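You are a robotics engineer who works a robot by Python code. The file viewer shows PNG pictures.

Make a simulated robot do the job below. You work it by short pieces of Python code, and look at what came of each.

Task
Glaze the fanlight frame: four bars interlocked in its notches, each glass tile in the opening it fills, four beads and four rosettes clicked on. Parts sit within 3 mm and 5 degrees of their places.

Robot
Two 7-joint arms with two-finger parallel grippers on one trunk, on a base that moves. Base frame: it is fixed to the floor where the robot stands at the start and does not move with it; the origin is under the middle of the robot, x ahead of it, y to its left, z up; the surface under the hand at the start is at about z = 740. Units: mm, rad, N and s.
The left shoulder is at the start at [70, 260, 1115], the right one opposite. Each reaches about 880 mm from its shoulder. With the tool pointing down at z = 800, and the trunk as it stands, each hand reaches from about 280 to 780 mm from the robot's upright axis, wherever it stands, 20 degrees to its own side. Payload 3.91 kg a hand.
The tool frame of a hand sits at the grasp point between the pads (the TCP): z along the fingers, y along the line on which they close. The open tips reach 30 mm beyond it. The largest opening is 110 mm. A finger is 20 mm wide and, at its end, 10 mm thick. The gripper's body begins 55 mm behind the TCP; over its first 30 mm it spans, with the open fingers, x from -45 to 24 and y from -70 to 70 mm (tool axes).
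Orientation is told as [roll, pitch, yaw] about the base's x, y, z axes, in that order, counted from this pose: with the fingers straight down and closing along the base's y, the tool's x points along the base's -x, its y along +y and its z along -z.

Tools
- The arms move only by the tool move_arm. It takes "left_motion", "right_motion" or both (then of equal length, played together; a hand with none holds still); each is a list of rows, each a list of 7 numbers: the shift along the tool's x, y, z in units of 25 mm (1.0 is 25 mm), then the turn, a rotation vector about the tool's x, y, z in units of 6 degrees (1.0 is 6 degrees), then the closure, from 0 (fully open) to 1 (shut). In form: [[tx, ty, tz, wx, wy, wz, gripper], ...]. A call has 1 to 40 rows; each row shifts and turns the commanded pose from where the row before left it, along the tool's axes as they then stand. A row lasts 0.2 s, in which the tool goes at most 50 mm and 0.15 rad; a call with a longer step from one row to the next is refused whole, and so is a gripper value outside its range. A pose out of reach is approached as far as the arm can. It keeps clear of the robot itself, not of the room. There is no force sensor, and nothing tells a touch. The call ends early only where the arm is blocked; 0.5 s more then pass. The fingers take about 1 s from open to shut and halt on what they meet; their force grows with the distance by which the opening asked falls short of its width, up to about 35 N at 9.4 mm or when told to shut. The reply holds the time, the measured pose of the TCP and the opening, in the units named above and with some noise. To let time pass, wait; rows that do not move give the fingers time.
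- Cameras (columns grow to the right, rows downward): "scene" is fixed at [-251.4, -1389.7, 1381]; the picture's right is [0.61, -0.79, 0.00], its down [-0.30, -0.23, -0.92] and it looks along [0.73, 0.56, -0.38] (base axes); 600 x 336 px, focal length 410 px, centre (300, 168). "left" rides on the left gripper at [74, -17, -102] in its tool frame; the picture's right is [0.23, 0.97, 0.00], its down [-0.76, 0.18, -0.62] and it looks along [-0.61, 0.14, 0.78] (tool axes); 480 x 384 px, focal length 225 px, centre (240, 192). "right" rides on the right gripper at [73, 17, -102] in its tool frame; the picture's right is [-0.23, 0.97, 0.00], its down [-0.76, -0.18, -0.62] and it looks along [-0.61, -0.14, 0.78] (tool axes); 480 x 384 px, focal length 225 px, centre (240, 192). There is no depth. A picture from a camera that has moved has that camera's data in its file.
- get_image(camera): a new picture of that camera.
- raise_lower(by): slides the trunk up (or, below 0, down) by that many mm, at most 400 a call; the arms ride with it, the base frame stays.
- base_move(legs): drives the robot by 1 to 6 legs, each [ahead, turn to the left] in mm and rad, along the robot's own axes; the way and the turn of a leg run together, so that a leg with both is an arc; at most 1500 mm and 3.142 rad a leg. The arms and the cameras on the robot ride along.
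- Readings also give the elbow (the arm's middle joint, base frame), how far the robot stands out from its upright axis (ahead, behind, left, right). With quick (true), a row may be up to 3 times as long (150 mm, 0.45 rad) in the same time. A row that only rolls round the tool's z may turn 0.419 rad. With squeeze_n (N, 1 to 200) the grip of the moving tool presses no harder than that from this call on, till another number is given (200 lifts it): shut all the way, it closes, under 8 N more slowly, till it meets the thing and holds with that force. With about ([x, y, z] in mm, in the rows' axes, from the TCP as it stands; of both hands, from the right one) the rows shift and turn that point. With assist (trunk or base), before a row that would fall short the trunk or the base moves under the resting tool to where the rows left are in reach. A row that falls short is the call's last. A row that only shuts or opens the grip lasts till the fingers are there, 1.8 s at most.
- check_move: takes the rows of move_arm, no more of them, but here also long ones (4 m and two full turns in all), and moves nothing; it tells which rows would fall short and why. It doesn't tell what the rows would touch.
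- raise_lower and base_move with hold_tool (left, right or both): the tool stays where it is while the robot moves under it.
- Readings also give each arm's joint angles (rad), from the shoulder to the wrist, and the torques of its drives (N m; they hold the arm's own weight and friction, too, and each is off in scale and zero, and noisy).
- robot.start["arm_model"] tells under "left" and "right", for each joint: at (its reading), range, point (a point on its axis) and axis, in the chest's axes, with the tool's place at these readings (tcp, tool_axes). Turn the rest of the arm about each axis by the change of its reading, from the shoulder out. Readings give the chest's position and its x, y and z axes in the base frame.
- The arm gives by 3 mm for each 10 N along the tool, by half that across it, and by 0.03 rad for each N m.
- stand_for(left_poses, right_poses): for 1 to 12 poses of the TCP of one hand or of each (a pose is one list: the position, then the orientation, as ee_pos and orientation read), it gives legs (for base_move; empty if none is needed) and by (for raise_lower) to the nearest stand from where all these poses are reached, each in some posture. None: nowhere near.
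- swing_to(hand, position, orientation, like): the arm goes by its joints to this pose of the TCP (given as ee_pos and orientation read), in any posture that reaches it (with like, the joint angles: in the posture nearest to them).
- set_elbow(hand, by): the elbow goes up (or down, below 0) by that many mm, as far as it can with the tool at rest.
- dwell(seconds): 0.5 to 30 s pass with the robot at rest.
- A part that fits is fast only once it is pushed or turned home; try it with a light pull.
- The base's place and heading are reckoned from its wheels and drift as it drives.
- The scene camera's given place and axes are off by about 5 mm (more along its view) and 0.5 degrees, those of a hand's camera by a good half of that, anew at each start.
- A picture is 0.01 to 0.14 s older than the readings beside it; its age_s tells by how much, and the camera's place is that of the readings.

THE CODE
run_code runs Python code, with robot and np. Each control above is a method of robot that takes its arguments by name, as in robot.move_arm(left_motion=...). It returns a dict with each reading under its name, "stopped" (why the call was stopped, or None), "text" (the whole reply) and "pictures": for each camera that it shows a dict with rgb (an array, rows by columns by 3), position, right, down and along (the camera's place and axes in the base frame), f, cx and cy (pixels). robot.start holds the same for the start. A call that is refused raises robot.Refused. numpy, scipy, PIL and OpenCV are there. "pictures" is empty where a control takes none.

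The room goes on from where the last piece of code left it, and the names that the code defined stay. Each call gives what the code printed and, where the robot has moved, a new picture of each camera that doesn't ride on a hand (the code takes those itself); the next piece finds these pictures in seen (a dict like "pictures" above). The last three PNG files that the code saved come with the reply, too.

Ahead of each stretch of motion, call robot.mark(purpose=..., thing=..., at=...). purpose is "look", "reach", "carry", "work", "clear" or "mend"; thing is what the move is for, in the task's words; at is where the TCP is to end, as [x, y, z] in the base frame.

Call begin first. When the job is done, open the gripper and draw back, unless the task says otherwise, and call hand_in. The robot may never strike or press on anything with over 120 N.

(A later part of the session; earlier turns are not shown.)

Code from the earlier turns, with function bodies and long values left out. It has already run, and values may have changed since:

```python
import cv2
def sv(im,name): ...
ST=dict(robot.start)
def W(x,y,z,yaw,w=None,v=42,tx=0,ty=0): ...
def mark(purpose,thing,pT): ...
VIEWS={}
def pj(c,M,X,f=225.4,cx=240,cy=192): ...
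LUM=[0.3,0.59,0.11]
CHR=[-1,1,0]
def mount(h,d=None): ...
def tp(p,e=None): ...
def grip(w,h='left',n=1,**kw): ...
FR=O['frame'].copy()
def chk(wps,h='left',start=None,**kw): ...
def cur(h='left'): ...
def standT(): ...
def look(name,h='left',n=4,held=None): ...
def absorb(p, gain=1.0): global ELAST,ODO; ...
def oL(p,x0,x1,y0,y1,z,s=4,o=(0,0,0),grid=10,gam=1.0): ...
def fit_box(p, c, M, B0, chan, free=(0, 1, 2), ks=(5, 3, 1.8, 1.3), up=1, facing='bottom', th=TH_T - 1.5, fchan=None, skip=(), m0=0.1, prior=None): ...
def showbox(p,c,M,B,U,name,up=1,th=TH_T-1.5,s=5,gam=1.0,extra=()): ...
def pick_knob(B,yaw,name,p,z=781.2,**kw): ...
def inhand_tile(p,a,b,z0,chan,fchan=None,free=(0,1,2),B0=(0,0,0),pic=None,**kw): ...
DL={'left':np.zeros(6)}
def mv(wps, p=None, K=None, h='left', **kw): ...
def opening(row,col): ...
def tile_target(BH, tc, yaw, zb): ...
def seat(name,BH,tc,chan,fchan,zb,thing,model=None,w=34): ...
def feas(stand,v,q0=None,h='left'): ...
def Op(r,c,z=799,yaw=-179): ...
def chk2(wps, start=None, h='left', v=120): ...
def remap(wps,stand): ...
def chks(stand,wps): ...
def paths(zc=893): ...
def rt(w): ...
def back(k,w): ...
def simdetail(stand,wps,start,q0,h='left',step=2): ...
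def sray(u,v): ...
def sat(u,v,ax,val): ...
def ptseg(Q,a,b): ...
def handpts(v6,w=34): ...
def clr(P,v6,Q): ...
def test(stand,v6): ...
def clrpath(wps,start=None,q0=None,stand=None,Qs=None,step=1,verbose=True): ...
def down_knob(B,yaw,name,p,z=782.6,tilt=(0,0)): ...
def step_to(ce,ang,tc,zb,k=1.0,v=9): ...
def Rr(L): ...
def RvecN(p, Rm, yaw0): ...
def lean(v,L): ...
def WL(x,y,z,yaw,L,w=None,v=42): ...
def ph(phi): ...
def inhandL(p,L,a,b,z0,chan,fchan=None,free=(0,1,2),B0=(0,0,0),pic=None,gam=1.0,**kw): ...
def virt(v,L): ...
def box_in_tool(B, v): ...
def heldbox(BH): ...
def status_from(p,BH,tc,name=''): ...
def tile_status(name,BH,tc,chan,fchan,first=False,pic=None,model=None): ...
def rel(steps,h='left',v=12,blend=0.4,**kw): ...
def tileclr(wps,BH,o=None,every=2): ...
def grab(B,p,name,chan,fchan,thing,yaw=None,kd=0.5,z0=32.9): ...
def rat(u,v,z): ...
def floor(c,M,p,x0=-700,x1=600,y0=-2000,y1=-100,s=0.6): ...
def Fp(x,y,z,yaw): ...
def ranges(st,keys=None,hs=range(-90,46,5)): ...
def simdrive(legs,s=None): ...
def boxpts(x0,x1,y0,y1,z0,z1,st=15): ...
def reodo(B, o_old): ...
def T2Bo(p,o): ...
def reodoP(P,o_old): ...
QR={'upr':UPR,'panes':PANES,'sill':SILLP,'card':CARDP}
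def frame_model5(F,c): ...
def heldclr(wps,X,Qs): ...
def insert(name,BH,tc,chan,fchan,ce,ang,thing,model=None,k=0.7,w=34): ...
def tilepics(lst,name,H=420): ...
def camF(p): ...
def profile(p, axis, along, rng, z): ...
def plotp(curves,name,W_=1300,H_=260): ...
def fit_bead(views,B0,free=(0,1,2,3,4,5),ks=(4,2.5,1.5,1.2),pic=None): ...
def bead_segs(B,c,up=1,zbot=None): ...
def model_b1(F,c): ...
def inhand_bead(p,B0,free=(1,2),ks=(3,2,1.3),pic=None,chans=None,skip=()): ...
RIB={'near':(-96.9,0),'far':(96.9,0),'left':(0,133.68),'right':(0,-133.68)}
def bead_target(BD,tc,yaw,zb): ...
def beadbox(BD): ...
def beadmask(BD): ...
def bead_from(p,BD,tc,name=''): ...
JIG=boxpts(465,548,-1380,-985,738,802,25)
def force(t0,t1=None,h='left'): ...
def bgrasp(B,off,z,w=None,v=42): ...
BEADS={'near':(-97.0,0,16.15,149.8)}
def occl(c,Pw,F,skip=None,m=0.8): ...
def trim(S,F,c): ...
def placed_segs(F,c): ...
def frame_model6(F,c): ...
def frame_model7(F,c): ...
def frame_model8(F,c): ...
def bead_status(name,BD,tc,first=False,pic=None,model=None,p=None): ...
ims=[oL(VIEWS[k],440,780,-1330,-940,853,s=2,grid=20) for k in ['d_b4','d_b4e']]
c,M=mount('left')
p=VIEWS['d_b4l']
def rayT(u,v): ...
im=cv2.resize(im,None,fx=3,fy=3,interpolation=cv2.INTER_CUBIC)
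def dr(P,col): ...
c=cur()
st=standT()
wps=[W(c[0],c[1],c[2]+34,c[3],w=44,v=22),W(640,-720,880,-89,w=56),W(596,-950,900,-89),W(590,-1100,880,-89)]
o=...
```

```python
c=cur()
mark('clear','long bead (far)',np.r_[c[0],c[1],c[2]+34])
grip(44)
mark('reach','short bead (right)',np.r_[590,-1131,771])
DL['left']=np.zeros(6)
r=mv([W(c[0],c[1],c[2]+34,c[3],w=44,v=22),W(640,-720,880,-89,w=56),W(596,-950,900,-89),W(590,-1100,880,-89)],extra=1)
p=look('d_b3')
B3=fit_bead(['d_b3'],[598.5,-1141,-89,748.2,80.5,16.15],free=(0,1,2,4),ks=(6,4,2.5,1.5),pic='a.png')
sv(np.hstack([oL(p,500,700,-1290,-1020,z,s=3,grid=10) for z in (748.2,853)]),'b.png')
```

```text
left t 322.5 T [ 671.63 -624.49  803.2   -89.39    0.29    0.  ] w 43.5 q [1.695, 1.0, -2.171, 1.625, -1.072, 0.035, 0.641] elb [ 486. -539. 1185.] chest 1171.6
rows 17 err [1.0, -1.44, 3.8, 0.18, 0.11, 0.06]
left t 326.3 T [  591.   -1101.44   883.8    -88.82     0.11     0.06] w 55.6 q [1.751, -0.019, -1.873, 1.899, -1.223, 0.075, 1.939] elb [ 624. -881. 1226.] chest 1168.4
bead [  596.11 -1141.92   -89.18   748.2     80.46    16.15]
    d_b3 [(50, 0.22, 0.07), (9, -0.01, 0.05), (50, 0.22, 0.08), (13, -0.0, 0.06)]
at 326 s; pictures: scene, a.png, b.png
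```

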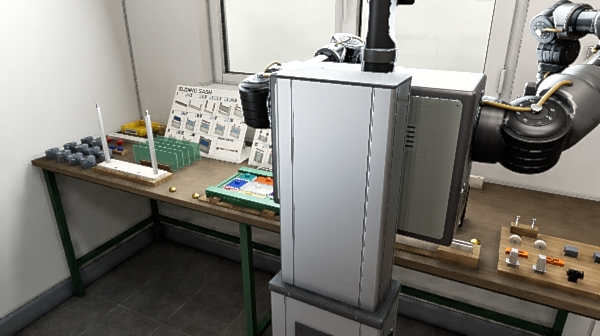

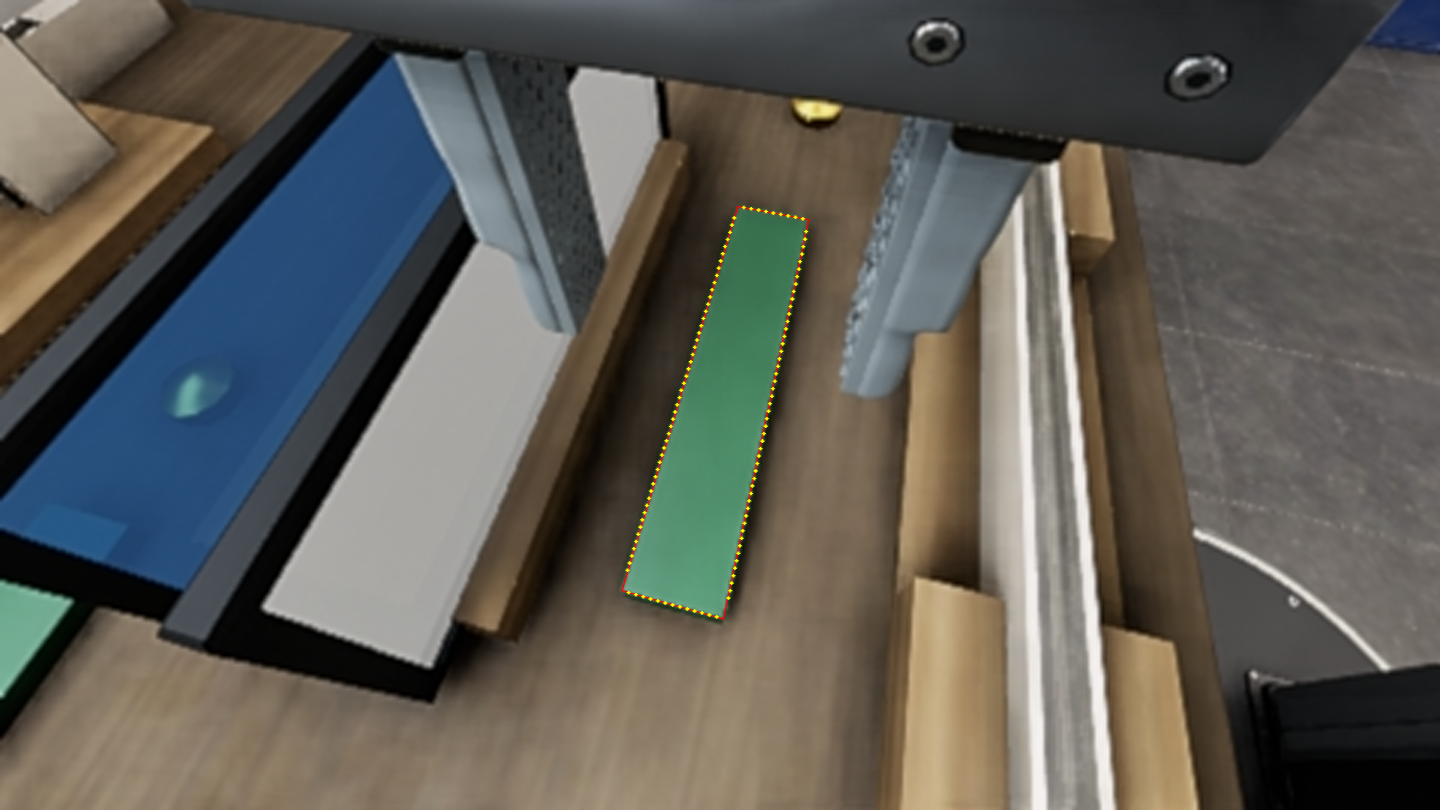

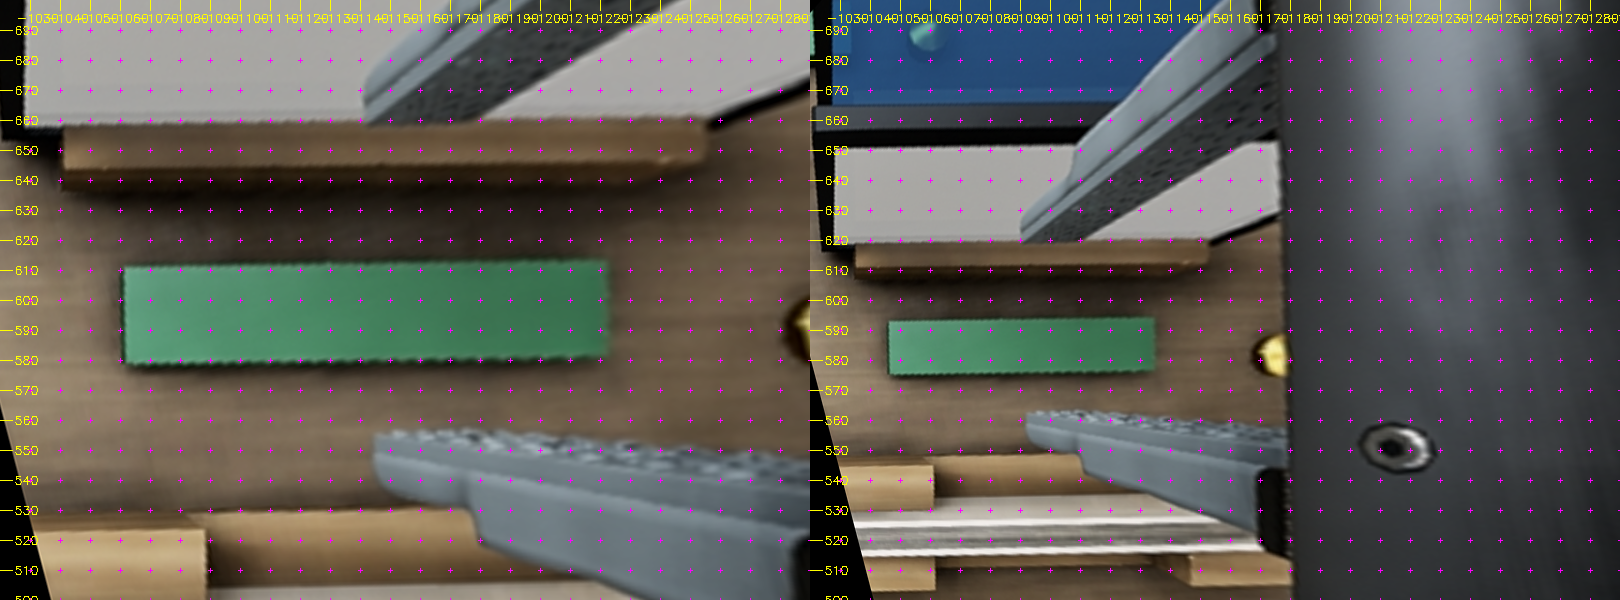

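```python
p=VIEWS['d_b3']; Bz=fit_bead(['d_b3'],B3,free=(0,1,2,3,4),ks=(2,1.5,1.2))
g=bgrasp(B3,-10,800,w=52,v=30); g['v6'][0]-=4.5
g0=dict(g); g0['v6']=g['v6']+[0,4,40,0,0,0]
r=mv([g0,g],p=p,extra=1)
p=look('d_b3b'); print(tp(p))
B3b=fit_bead(['d_b3b'],B3,free=(0,1,2,3),ks=(4,2.5,1.5),pic='a.png')
sv(np.hstack([oL(p,540,700,-1200,-1020,z,s=3,grid=10) for z in (748.2,853)]),'b.png')
```

```text
bead [  595.76 -1140.28   -89.18   751.56    79.3     16.15]
    d_b3 [(50, 0.0, 0.06), (9, -0.02, 0.05), (50, -0.01, 0.07), (13, -0.0, 0.06)]
rows 6 err [0.52, -0.99, 1.5, 0.36, 0.11, 0.06]
left t 327.7 T [  591.99 -1132.91   801.5    -88.82     0.11     0.06] w 51.7 q [1.588, -0.133, -1.99, 1.698, -1.15, -0.033, 1.855] elb [ 624. -921. 1165.] chest 1171.2
[  592.15 -1132.4    801.66   -88.82     0.09     0.17]
bead [  595.92 -1141.53   -89.18   749.48    80.46    16.15]
    d_b3b [(77, 0.0, 0.09), None, (75, -0.01, 0.09), (22, 0.0, 0.11)]
at 328 s; pictures: scene, a.png, b.png
```

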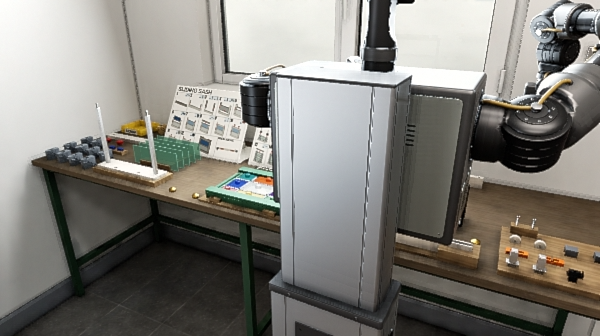

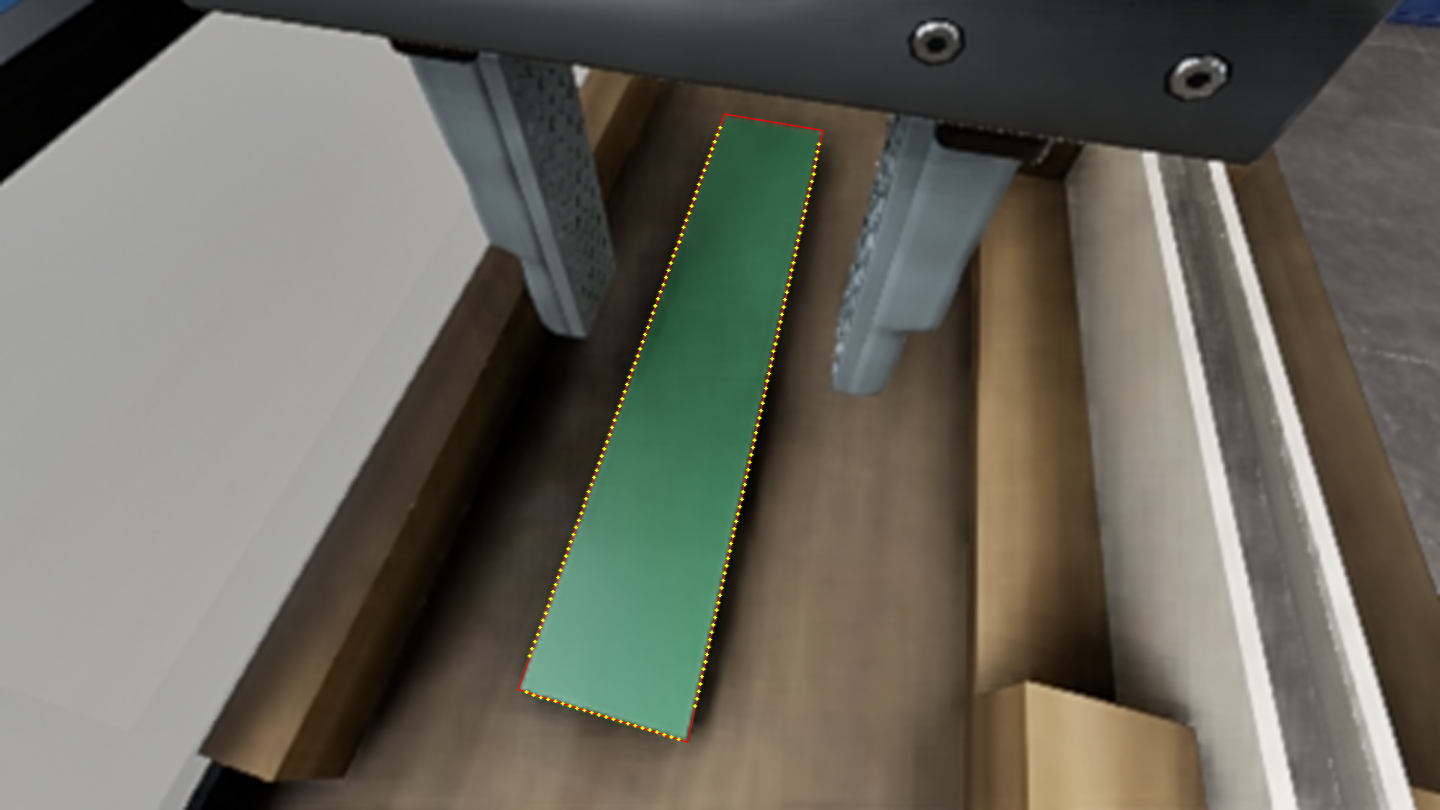

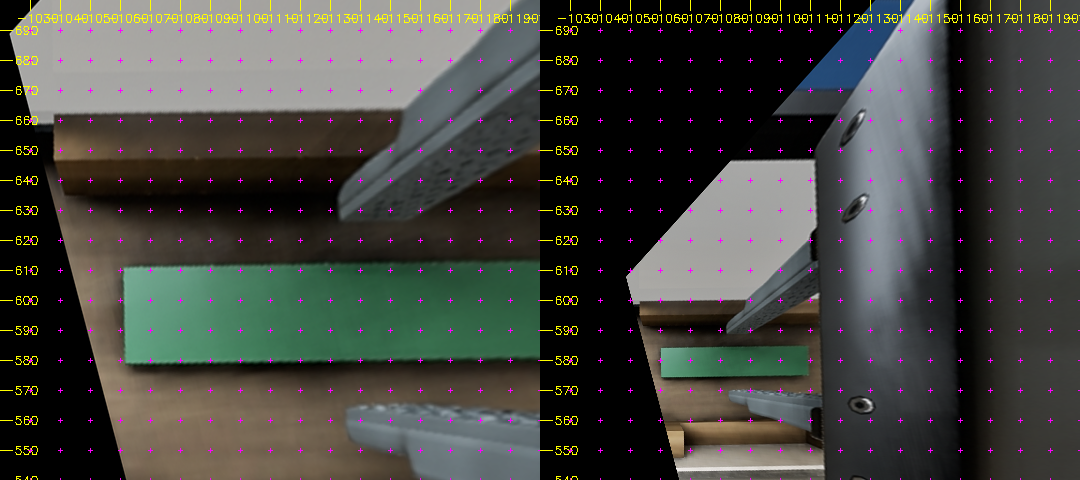

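```python
T0=np.array(ST['left_joint torques'])
rel([(-0.8,0.3,-15),(-0.8,0.5,-30.3)],v=12,extra=1); print(force(T0))
p=look('d_b3c'); print(tp(p))
B3c=fit_bead(['d_b3c'],B3b,free=(0,1,2,3),ks=(4,2.5,1.5),pic='a.png')
```

```text
rows 5 err [1.82, 0.3, -0.1, -0.46, -0.0, 0.06]
left t 328.9 T [  593.   -1132.12   771.1    -89.28    -0.       0.06] w 51.7 q [1.527, -0.138, -2.03, 1.649, -1.122, -0.075, 1.806] elb [ 622. -924. 1140.] chest 1171.2
[-0.18 -1.16 -2.47  0.14 -0.05 -0.08]
[  592.27 -1131.22   771.79   -89.32     0.06     0.13]
bead [  596.19 -1141.92   -89.2    749.43    80.46    16.15]
    d_b3c [(74, 0.0, 0.11), None, (56, -0.01, 0.09), (27, 0.01, 0.09)]
at 329 s; pictures: scene, a.png
```

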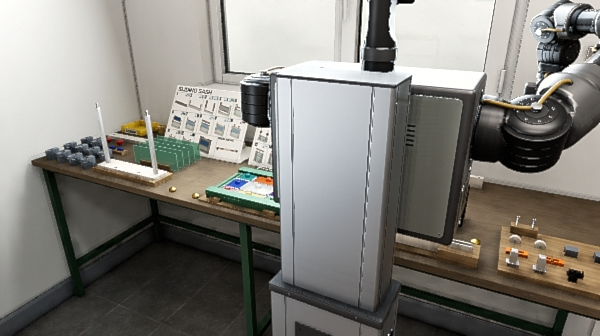

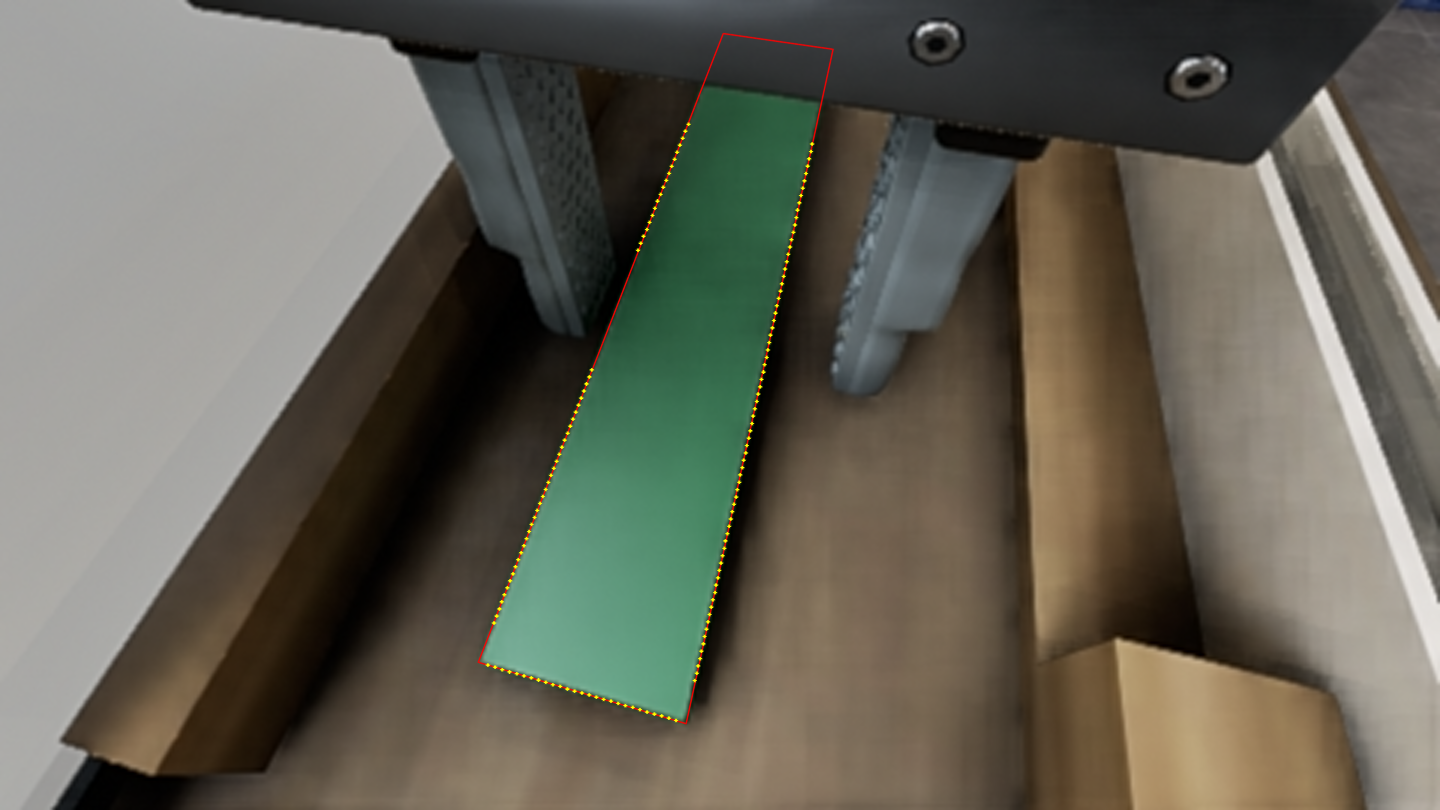

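```python
grip(0)
p=look('d_b3d'); print(tp(p))
BD=inhand_bead(p,[-10.7,0.2,0,22.5,80.2,16.15],free=(0,1,2),pic='a.png',chans=[LUM]*4)
q=dict(VIEWS['d_b3b']); q['mask']=q['mask']*0; VIEWS['tmp']=q
fit_bead(['tmp'],B3b,free=(0,1,2,3,4),ks=(2,1.5,1.2))
```

```text
left t 329.8 T [  592.99 -1131.71   770.8    -89.28    -0.       0.06] w 31.2 q [1.527, -0.138, -2.03, 1.649, -1.122, -0.075, 1.806] elb [ 620. -924. 1142.] chest 1171.2
[  592.32 -1130.77   771.49   -89.31     0.06     0.14]
in hand [-10.81   0.37  -0.51  22.5   80.2   16.15] [(40, 0.14, 0.13), (27, 0.0, 0.16), (49, 0.14, 0.15), None]
bead [  595.92 -1141.05   -89.18   749.46    79.97    16.15]
    tmp [(77, -0.0, 0.09), (12, 0.0, 0.06), (75, -0.0, 0.09), (22, 0.01, 0.11)]
at 330 s; pictures: scene, a.png
```

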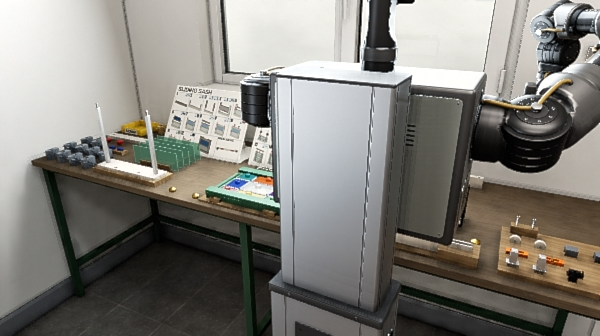

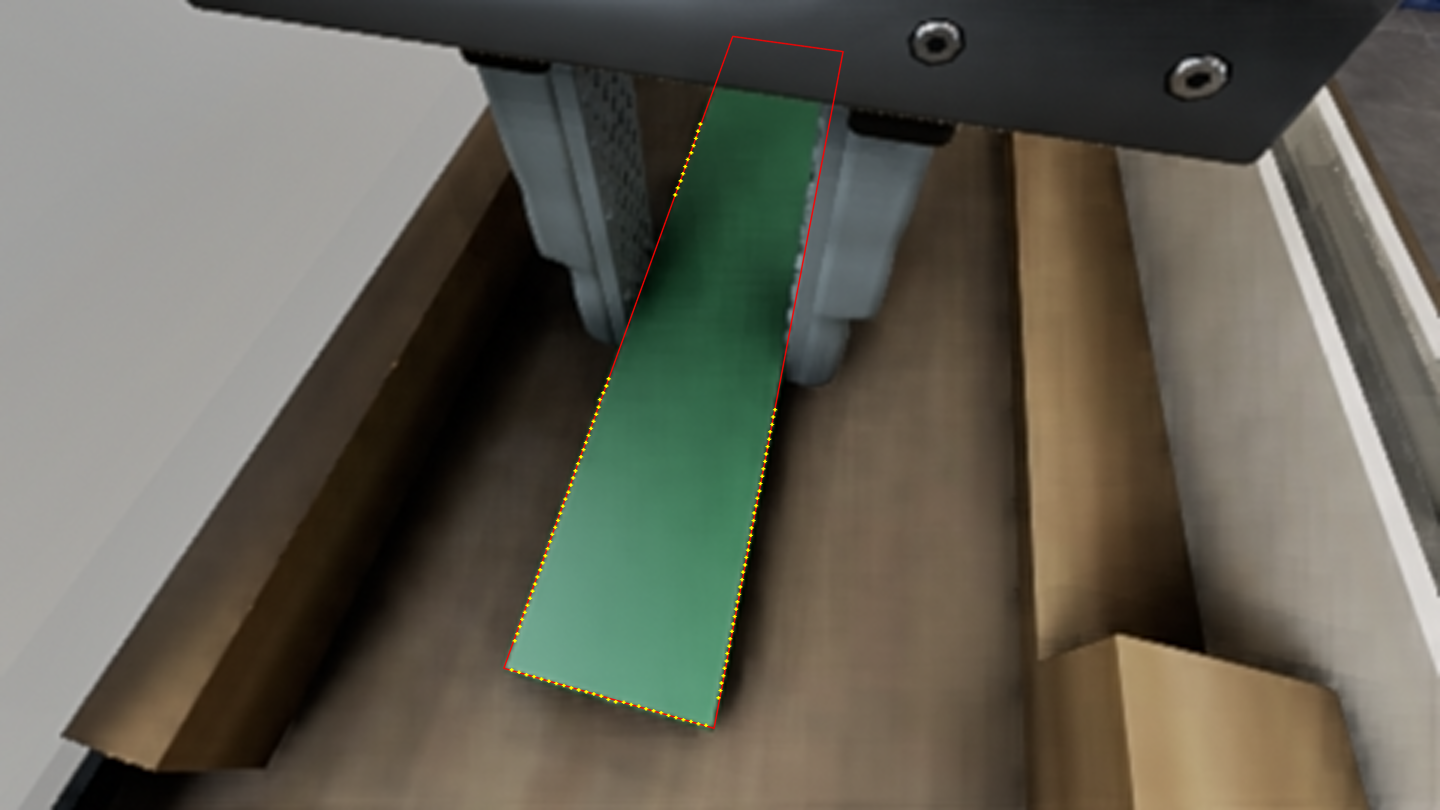

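```python
c=cur(); tc=np.array(RIB['right']); tg=bead_target(BD,tc,-180,797); print(tg)
wps=[W(c[0]-2,c[1],c[2]+30,c[3],v=20),W(c[0]-4,c[1]+10,870,c[3]),W(586,-1000,905,-110),W(tg[0],-800,880,-170),W(tg[0],tg[1]-3,850,tg[3],v=30),W(*tg,v=22)]
X=np.array([[x,y,32.6] for x in np.linspace(-91,70,7) for y in (-16,16)])
o=clrpath(wps,Qs={**QR,'jig':JIG}); heldclr(wps,X,{**QR,'jig':JIG}); print(chk(wps))
mark('carry','short bead (right)',bead_target(BD,tc,-180,767))
r=mv(wps,extra=1)
p,ce,ang,E=bead_status('d_b3e',BD,tc,first=True,pic='a.png')
Bh=inhand_bead(p,BD,free=(0,1,2),pic='b.png',chans=[LUM]*4)
```

```text
[ 588.73 -740.6   829.6  -179.73]
bad [] maxq2 0.97 margin [1.06, 0.26, 0.42, 0.23, 0.27, 1.85, 1.06] wall 930
   {'upr': [273, 247, 242, 251, 237], 'panes': [239, 143, 72, 19, 5], 'sill': [351, 363, 364, 375, 316], 'card': [296, 297, 265, 220, 169], 'jig': [287, 194, 116, 29, 26]} end q [1.69, 0.97, -2.07, 2.15, -1.2, -0.16, -0.41] P [[496, -545, 1185], [600, -736, 1096], [589, -741, 1020]]
{'upr': 276, 'panes': 43, 'sill': 365, 'card': 144, 'jig': 28}
(19, 'every row is in reach')
rows 20 err [-4.43, -1.14, 1.6, 0.78, 0.12, -0.23]
left t 334.0 T [ 584.3  -741.74  831.2  -178.95    0.12   -0.23] w 31.2 q [1.747, 0.951, -2.152, 2.169, -1.148, -0.161, -0.386] elb [ 498. -548. 1198.] chest 1171.1
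locate e [ 2.13 -1.39 -0.22  0.29  0.42 -0.98] sd [0.09 0.12 0.2  1.12 1.12 0.78] n 274 med|r| 0.18
d_b3e off [-1.97 -2.44] ang 0.64 z ends [798.86 799.4 ] sides [799.18 799.08] w 31.2
in hand [-10.34   0.16  -0.19  22.5   80.2   16.15] [(37, 0.88, 0.42), (26, -0.02, 0.41), (43, 0.39, 0.26), None]
at 334 s; pictures: scene, a.png, b.png
```

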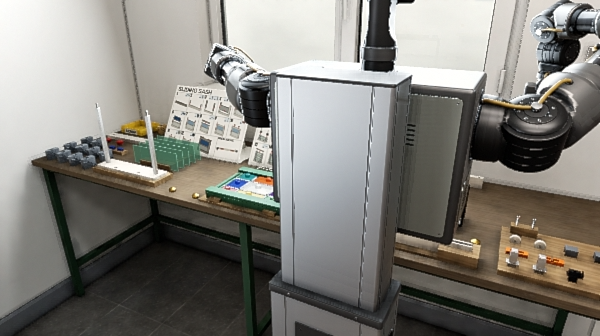

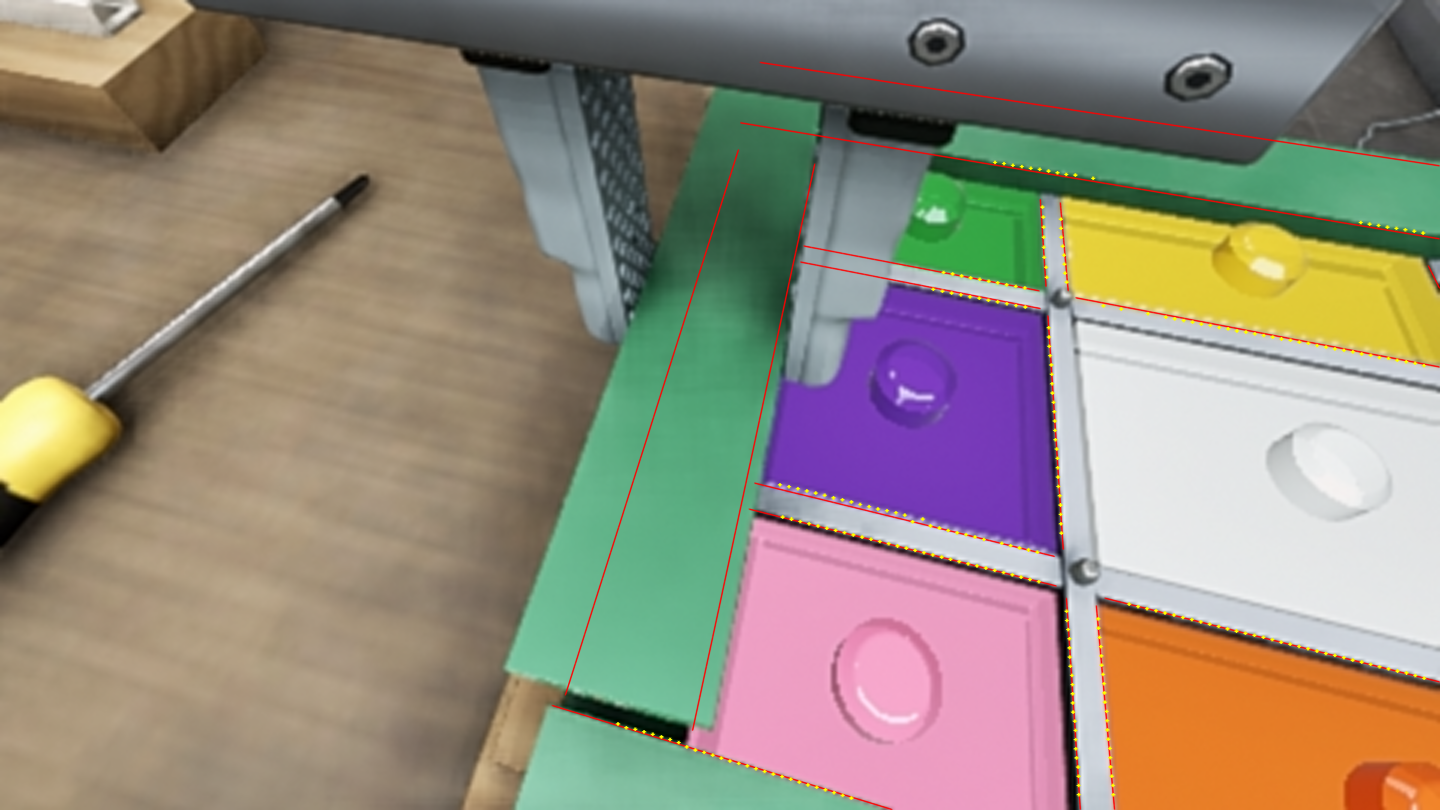

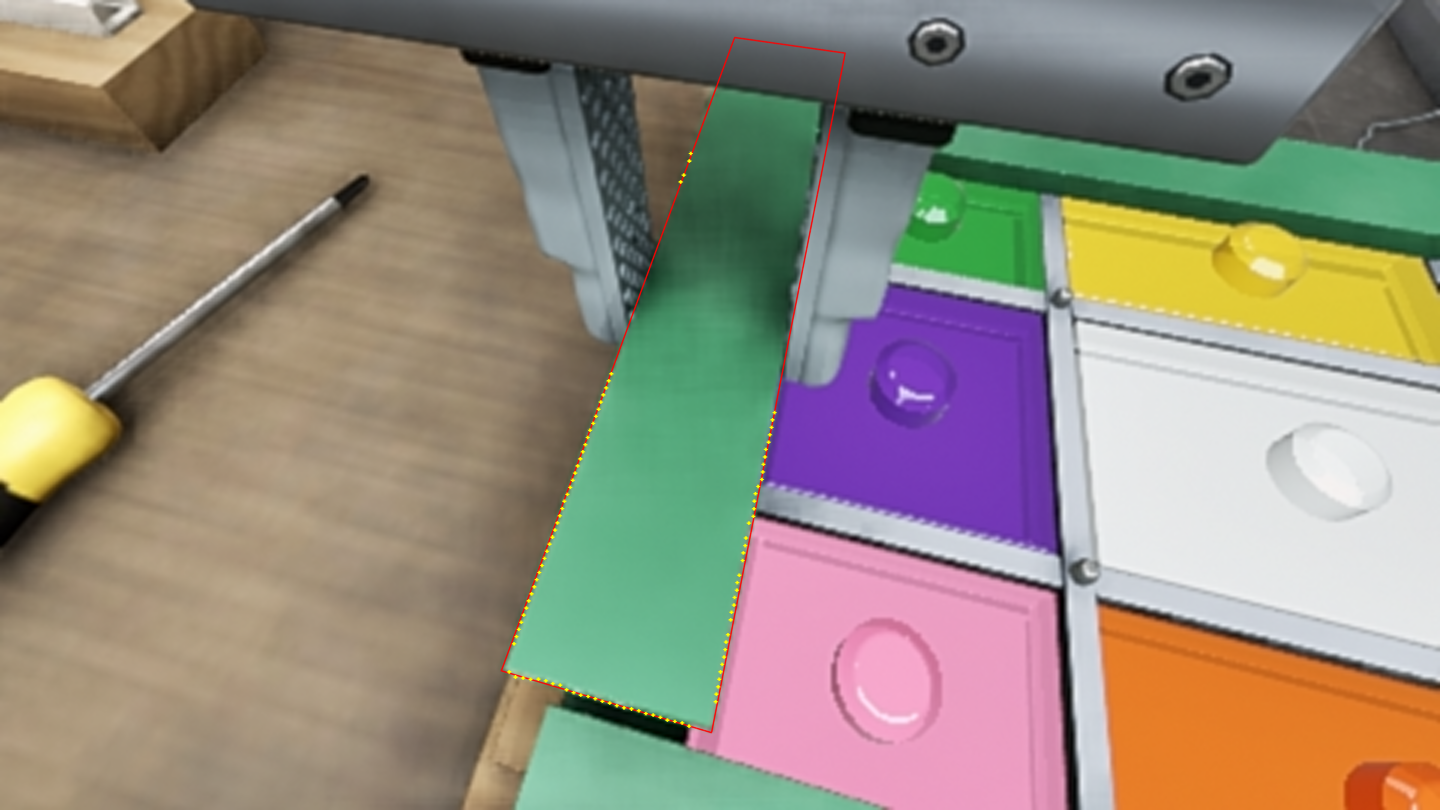

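```python
ZB=777.7
p=VIEWS['d_b3e']
Bh=inhand_bead(p,[-10.8,0.2,0,22.5,80.0,16.15],free=(0,1,2),pic='b.png',chans=[CHR]*4)
Bh2=inhand_bead(p,[-10.8,0.2,0,22.5,80.0,16.15],free=(0,1,2,3),chans=[CHR]*4)
BEADS['near']=(-97.2,0,16.15,149.8); BEADS['far']=(96.9,0.3,16.15,149.8)
p,ce,ang,E=bead_status('d_b3e',Bh,tc,first=True,pic='a.png',p=p)
sv(oL(p,-120,120,-170,-20,777.7,s=5,o=FR[:3],grid=10),'c.png')
```

```text
in hand [-10.22   0.21  -0.28  22.5   80.    16.15] [(40, 0.17, 0.14), (28, 0.03, 0.32), (50, 0.1, 0.12), None]
in hand [-10.24   0.36  -0.34  23.12  80.    16.15] [(40, 0.02, 0.14), (27, 0.04, 0.34), (51, -0.0, 0.06), None]
locate e [ 2.17 -1.45 -0.09  0.29  0.66 -0.88] sd [0.09 0.11 0.2  1.06 1.11 0.76] n 277 med|r| 0.17
d_b3e off [-1.33 -2.33] ang 0.42 z ends [799.02 799.52] sides [799.31 799.22] w 31.2
at 334 s; pictures: b.png, a.png, c.png
```

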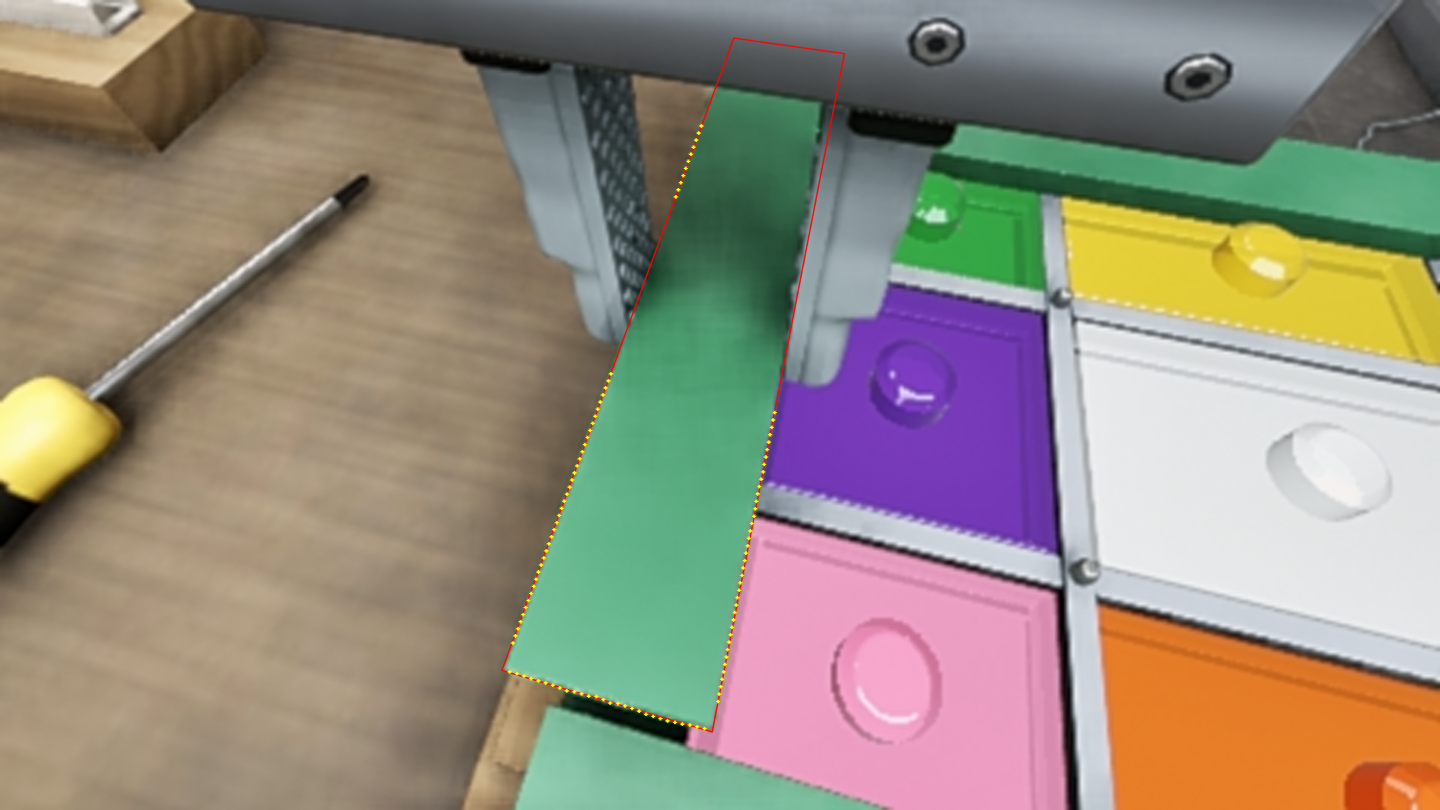

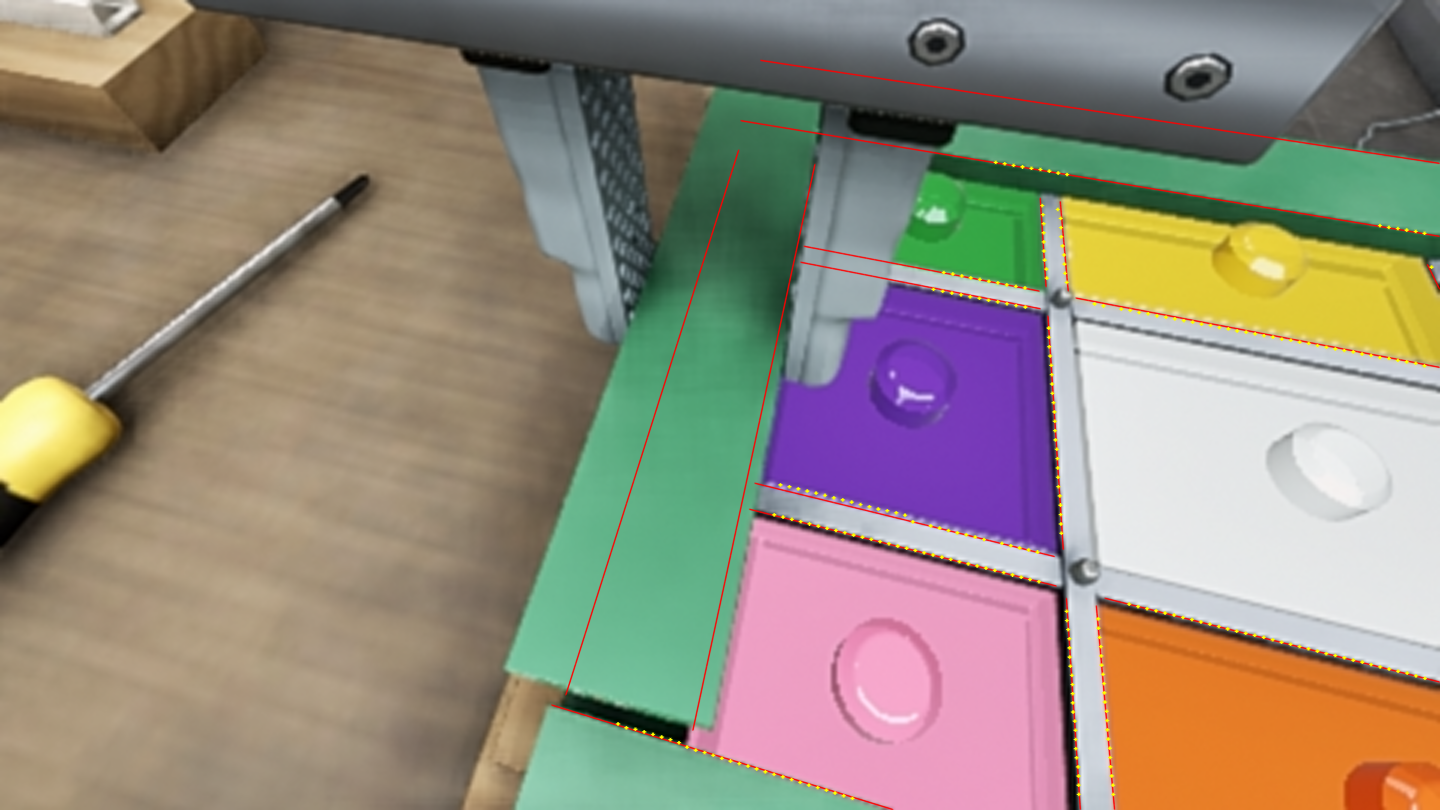

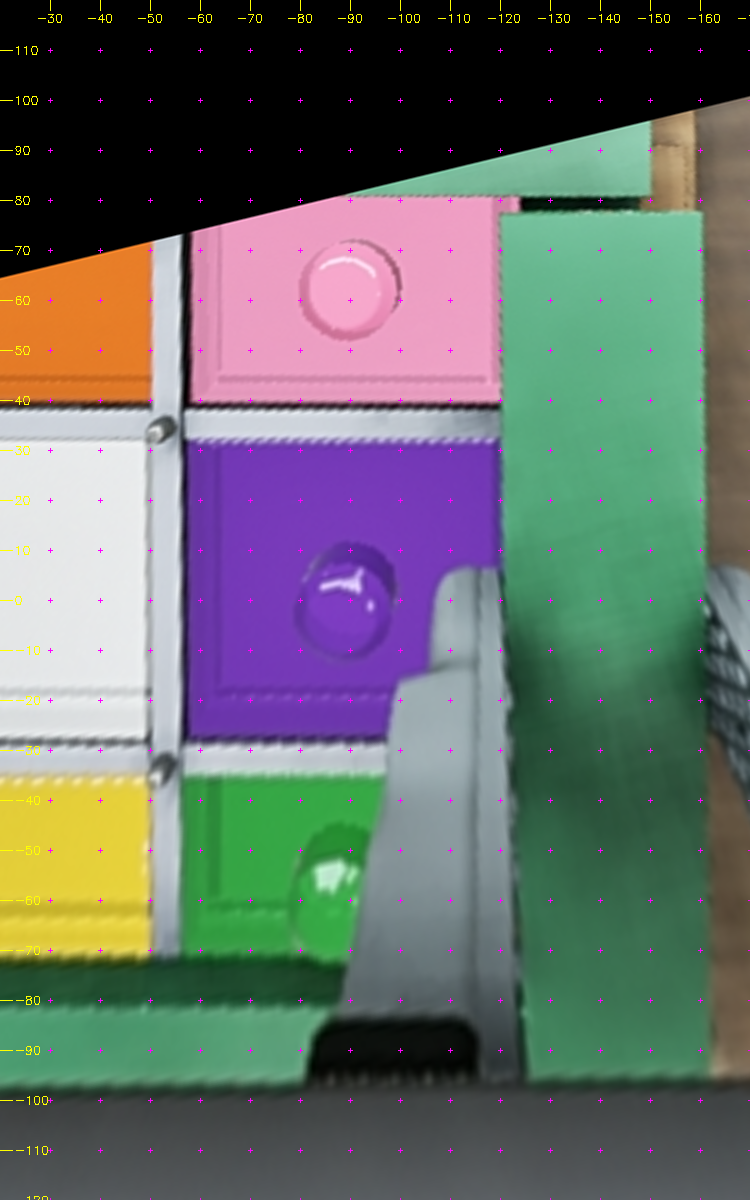

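```python
BD=np.array([-10.4,0.22,-0.3,22.5,80.0,16.15]); tc=np.array([-0.15,-133.68])
ce,ang,E=bead_from(p,BD,tc); absorb(p)
step_to(ce,ang,tc,781.5,k=0.8,v=12)
p,ce,ang,E=bead_status('d_b3f',BD,tc,pic='a.png')
```

```text
off [-1.37 -2.35] ang 0.44 z ends [799.02 799.52] sides [799.31 799.22] w 31.2
rows 4 err [0.57, 0.7, -1.33, -0.17, 0.12, -0.23]
left t 335.0 T [ 588.12 -740.6   812.1  -179.51    0.12   -0.23] w 31.2 q [1.696, 0.946, -2.155, 2.133, -1.117, -0.19, -0.426] elb [ 502. -551. 1185.] chest 1171.1
locate e [ 0.14 -0.11  0.1   3.05  3.38 -0.16] sd [0.09 0.14 0.21 1.64 1.65 0.94] n 241 med|r| 0.18
d_b3f off [ 0.19 -0.43] ang -0.06 z ends [780.34 780.54] sides [780.53 780.35] w 31.2
at 335 s; pictures: scene, a.png
```

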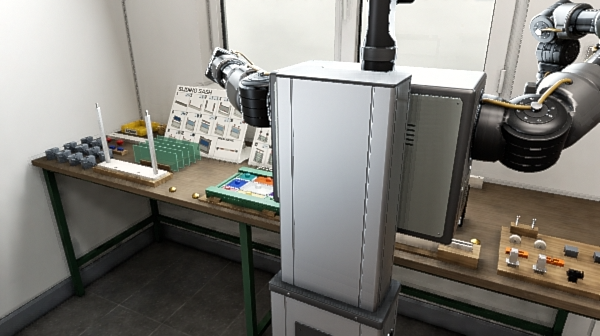

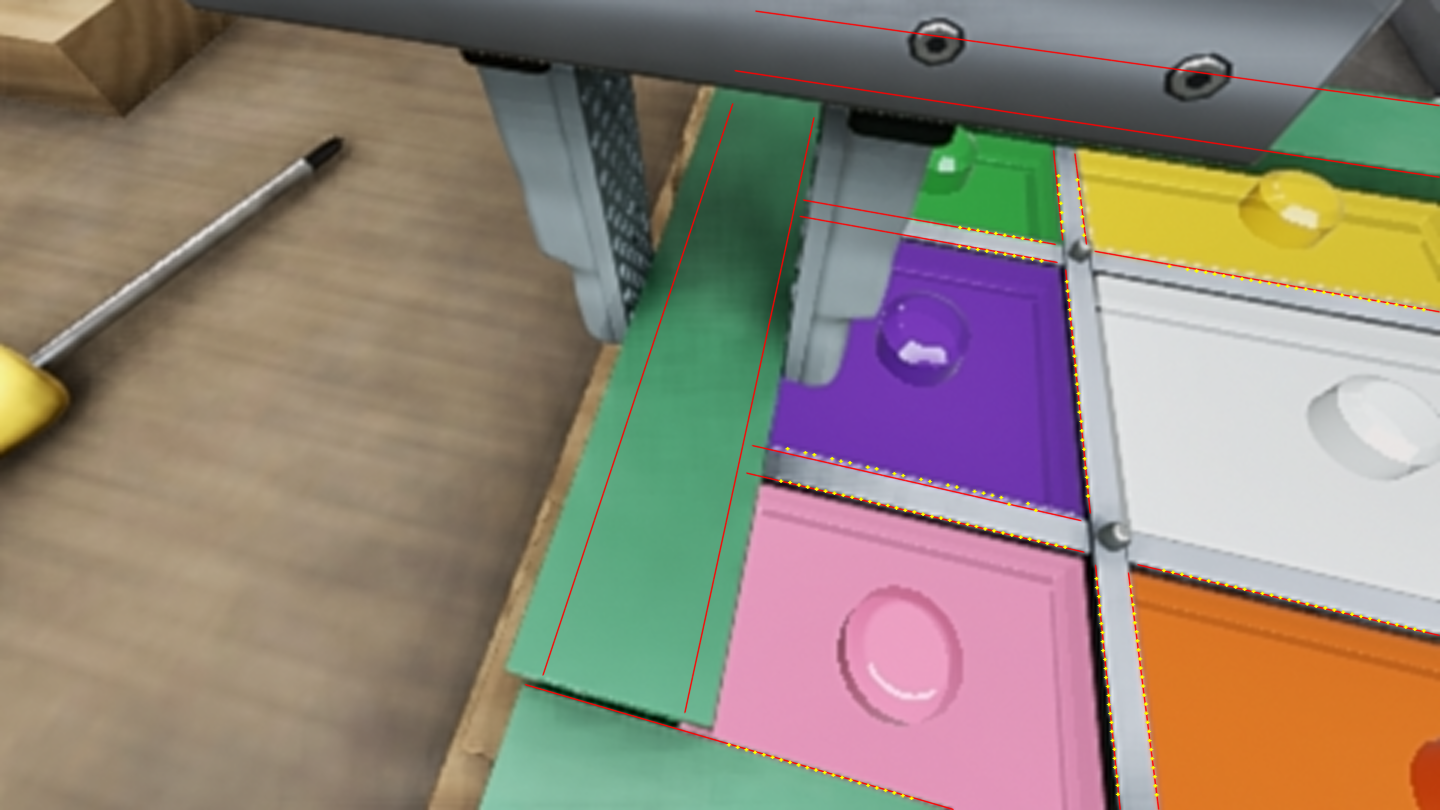

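```python
T0=np.array(ST['left_joint torques'])
step_to(ce,ang,tc,775.0,k=0.7,v=5); print(force(T0))
p,ce,ang,E=bead_status('d_b3g',BD,tc,pic='a.png')
```

```text
rows 3 err [0.77, -0.24, 0.74, -0.16, 0.12, -0.17]
left t 335.6 T [ 588.75 -740.54  807.4  -179.63    0.12   -0.17] w 31.2 q [1.682, 0.944, -2.157, 2.122, -1.108, -0.199, -0.435] elb [ 502. -553. 1182.] chest 1171.1
[ 0.45 -0.11 -0.81  0.02  0.04  0.04]
locate e [ 0.2  -0.4  -0.1   2.89  3.3   0.65] sd [0.08 0.13 0.21 1.62 1.64 0.97] n 242 med|r| 0.18
d_b3g off [0.1  0.03] ang -0.06 z ends [775.18 775.14] sides [775.25 775.07] w 31.2
at 336 s; pictures: scene, a.png
```

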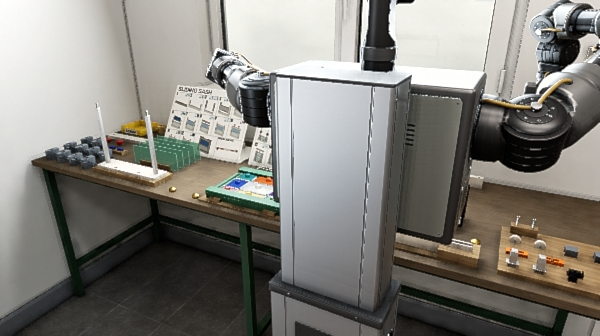

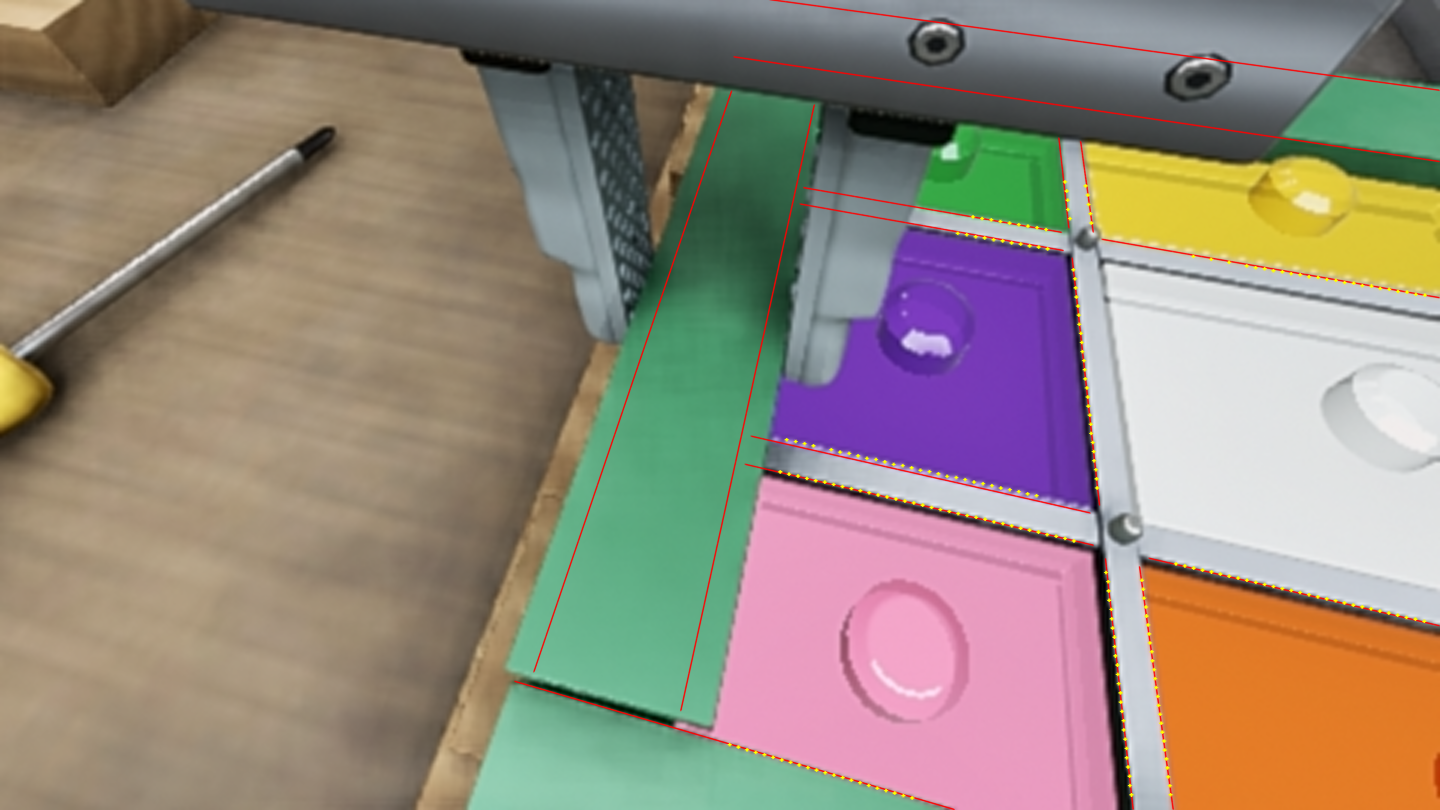

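```python
def press_pull(name,thing,BD,tc,T0,zs=767.6):
    mark('work',thing+': press home',cur())
    rel([(0,0,-4.5),(0,0,-9.0)],v=5,extra=1); f1=force(T0); print('press',f1)
    p,ce,ang,E=bead_status(name+'p',BD,tc)
    if abs(ce[2]-zs)<0.9:
        mark('work',thing+': light pull to check the click',cur())
        rel([(0,0,8),(0,0,14.2)],v=6,extra=2); print('pull',force(T0))
        p,ce,ang,E=bead_status(name+'q',BD,tc,pic='a.png')
    return p,ce,ang,E
rel([(0,0,-4),(0,0,-8.6)],v=5,extra=1); print(force(T0))
p,ce,ang,E=bead_status('d_b3h',BD,tc,pic='a.png')
if ce[2]<768.6: p,ce,ang,E=press_pull('d_b3','short bead (right)',BD,tc,T0)
```

```text
rows 4 err [0.15, -0.65, 0.6, 0.0, 0.23, -0.28]
left t 336.5 T [ 588.9  -741.2   799.4  -179.63    0.23   -0.28] w 31.2 q [1.663, 0.939, -2.157, 2.107, -1.096, -0.209, -0.449] elb [ 503. -553. 1175.] chest 1171.2
[-0.2  -0.73 -5.33  0.01  0.01  0.01]
locate e [-0.33  0.02 -0.32  3.2   4.06  0.09] sd [0.08 0.13 0.2  1.61 1.62 1.02] n 237 med|r| 0.19
d_b3h off [ 0.76 -0.04] ang -0.10 z ends [768.15 768.34] sides [768.36 768.13] w 31.2
rows 4 err [-1.07, 0.25, 9.2, -0.06, 0.23, -0.17]
left t 337.4 T [ 587.83 -740.94  799.6  -179.69    0.23   -0.17] w 31.2 q [1.656, 0.937, -2.155, 2.098, -1.094, -0.209, -0.452] elb [ 506. -555. 1175.] chest 1170.9
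press [  0.3   -3.75 -25.93  -0.2   -0.18   0.06]
locate e [ 0.24 -0.12 -0.32  3.36  3.87  0.71] sd [0.07 0.12 0.2  1.6  1.62 1.03] n 233 med|r| 0.2
d_b3p off [ 0.3  -0.12] ang -0.11 z ends [767.4 767.2] sides [767.45 767.15] w 31.2
rows 6 err [1.63, -0.49, -9.0, 0.0, 0.17, -0.34]
left t 338.8 T [ 589.46 -741.43  804.8  -179.69    0.17   -0.34] w 31.2 q [1.67, 0.946, -2.149, 2.114, -1.107, -0.202, -0.445] elb [ 503. -551. 1179.] chest 1170.6
pull [ 0.31  0.87  0.31 -0.13 -0.1   0.06]
locate e [-0.14  0.11 -0.47  2.4   3.64 -1.17] sd [0.08 0.13 0.21 1.71 1.64 0.98] n 237 med|r| 0.17
d_b3q off [0.91 0.42] ang -0.19 z ends [772.02 772.29] sides [772.22 772.09] w 31.2
at 339 s; pictures: scene, a.png
```

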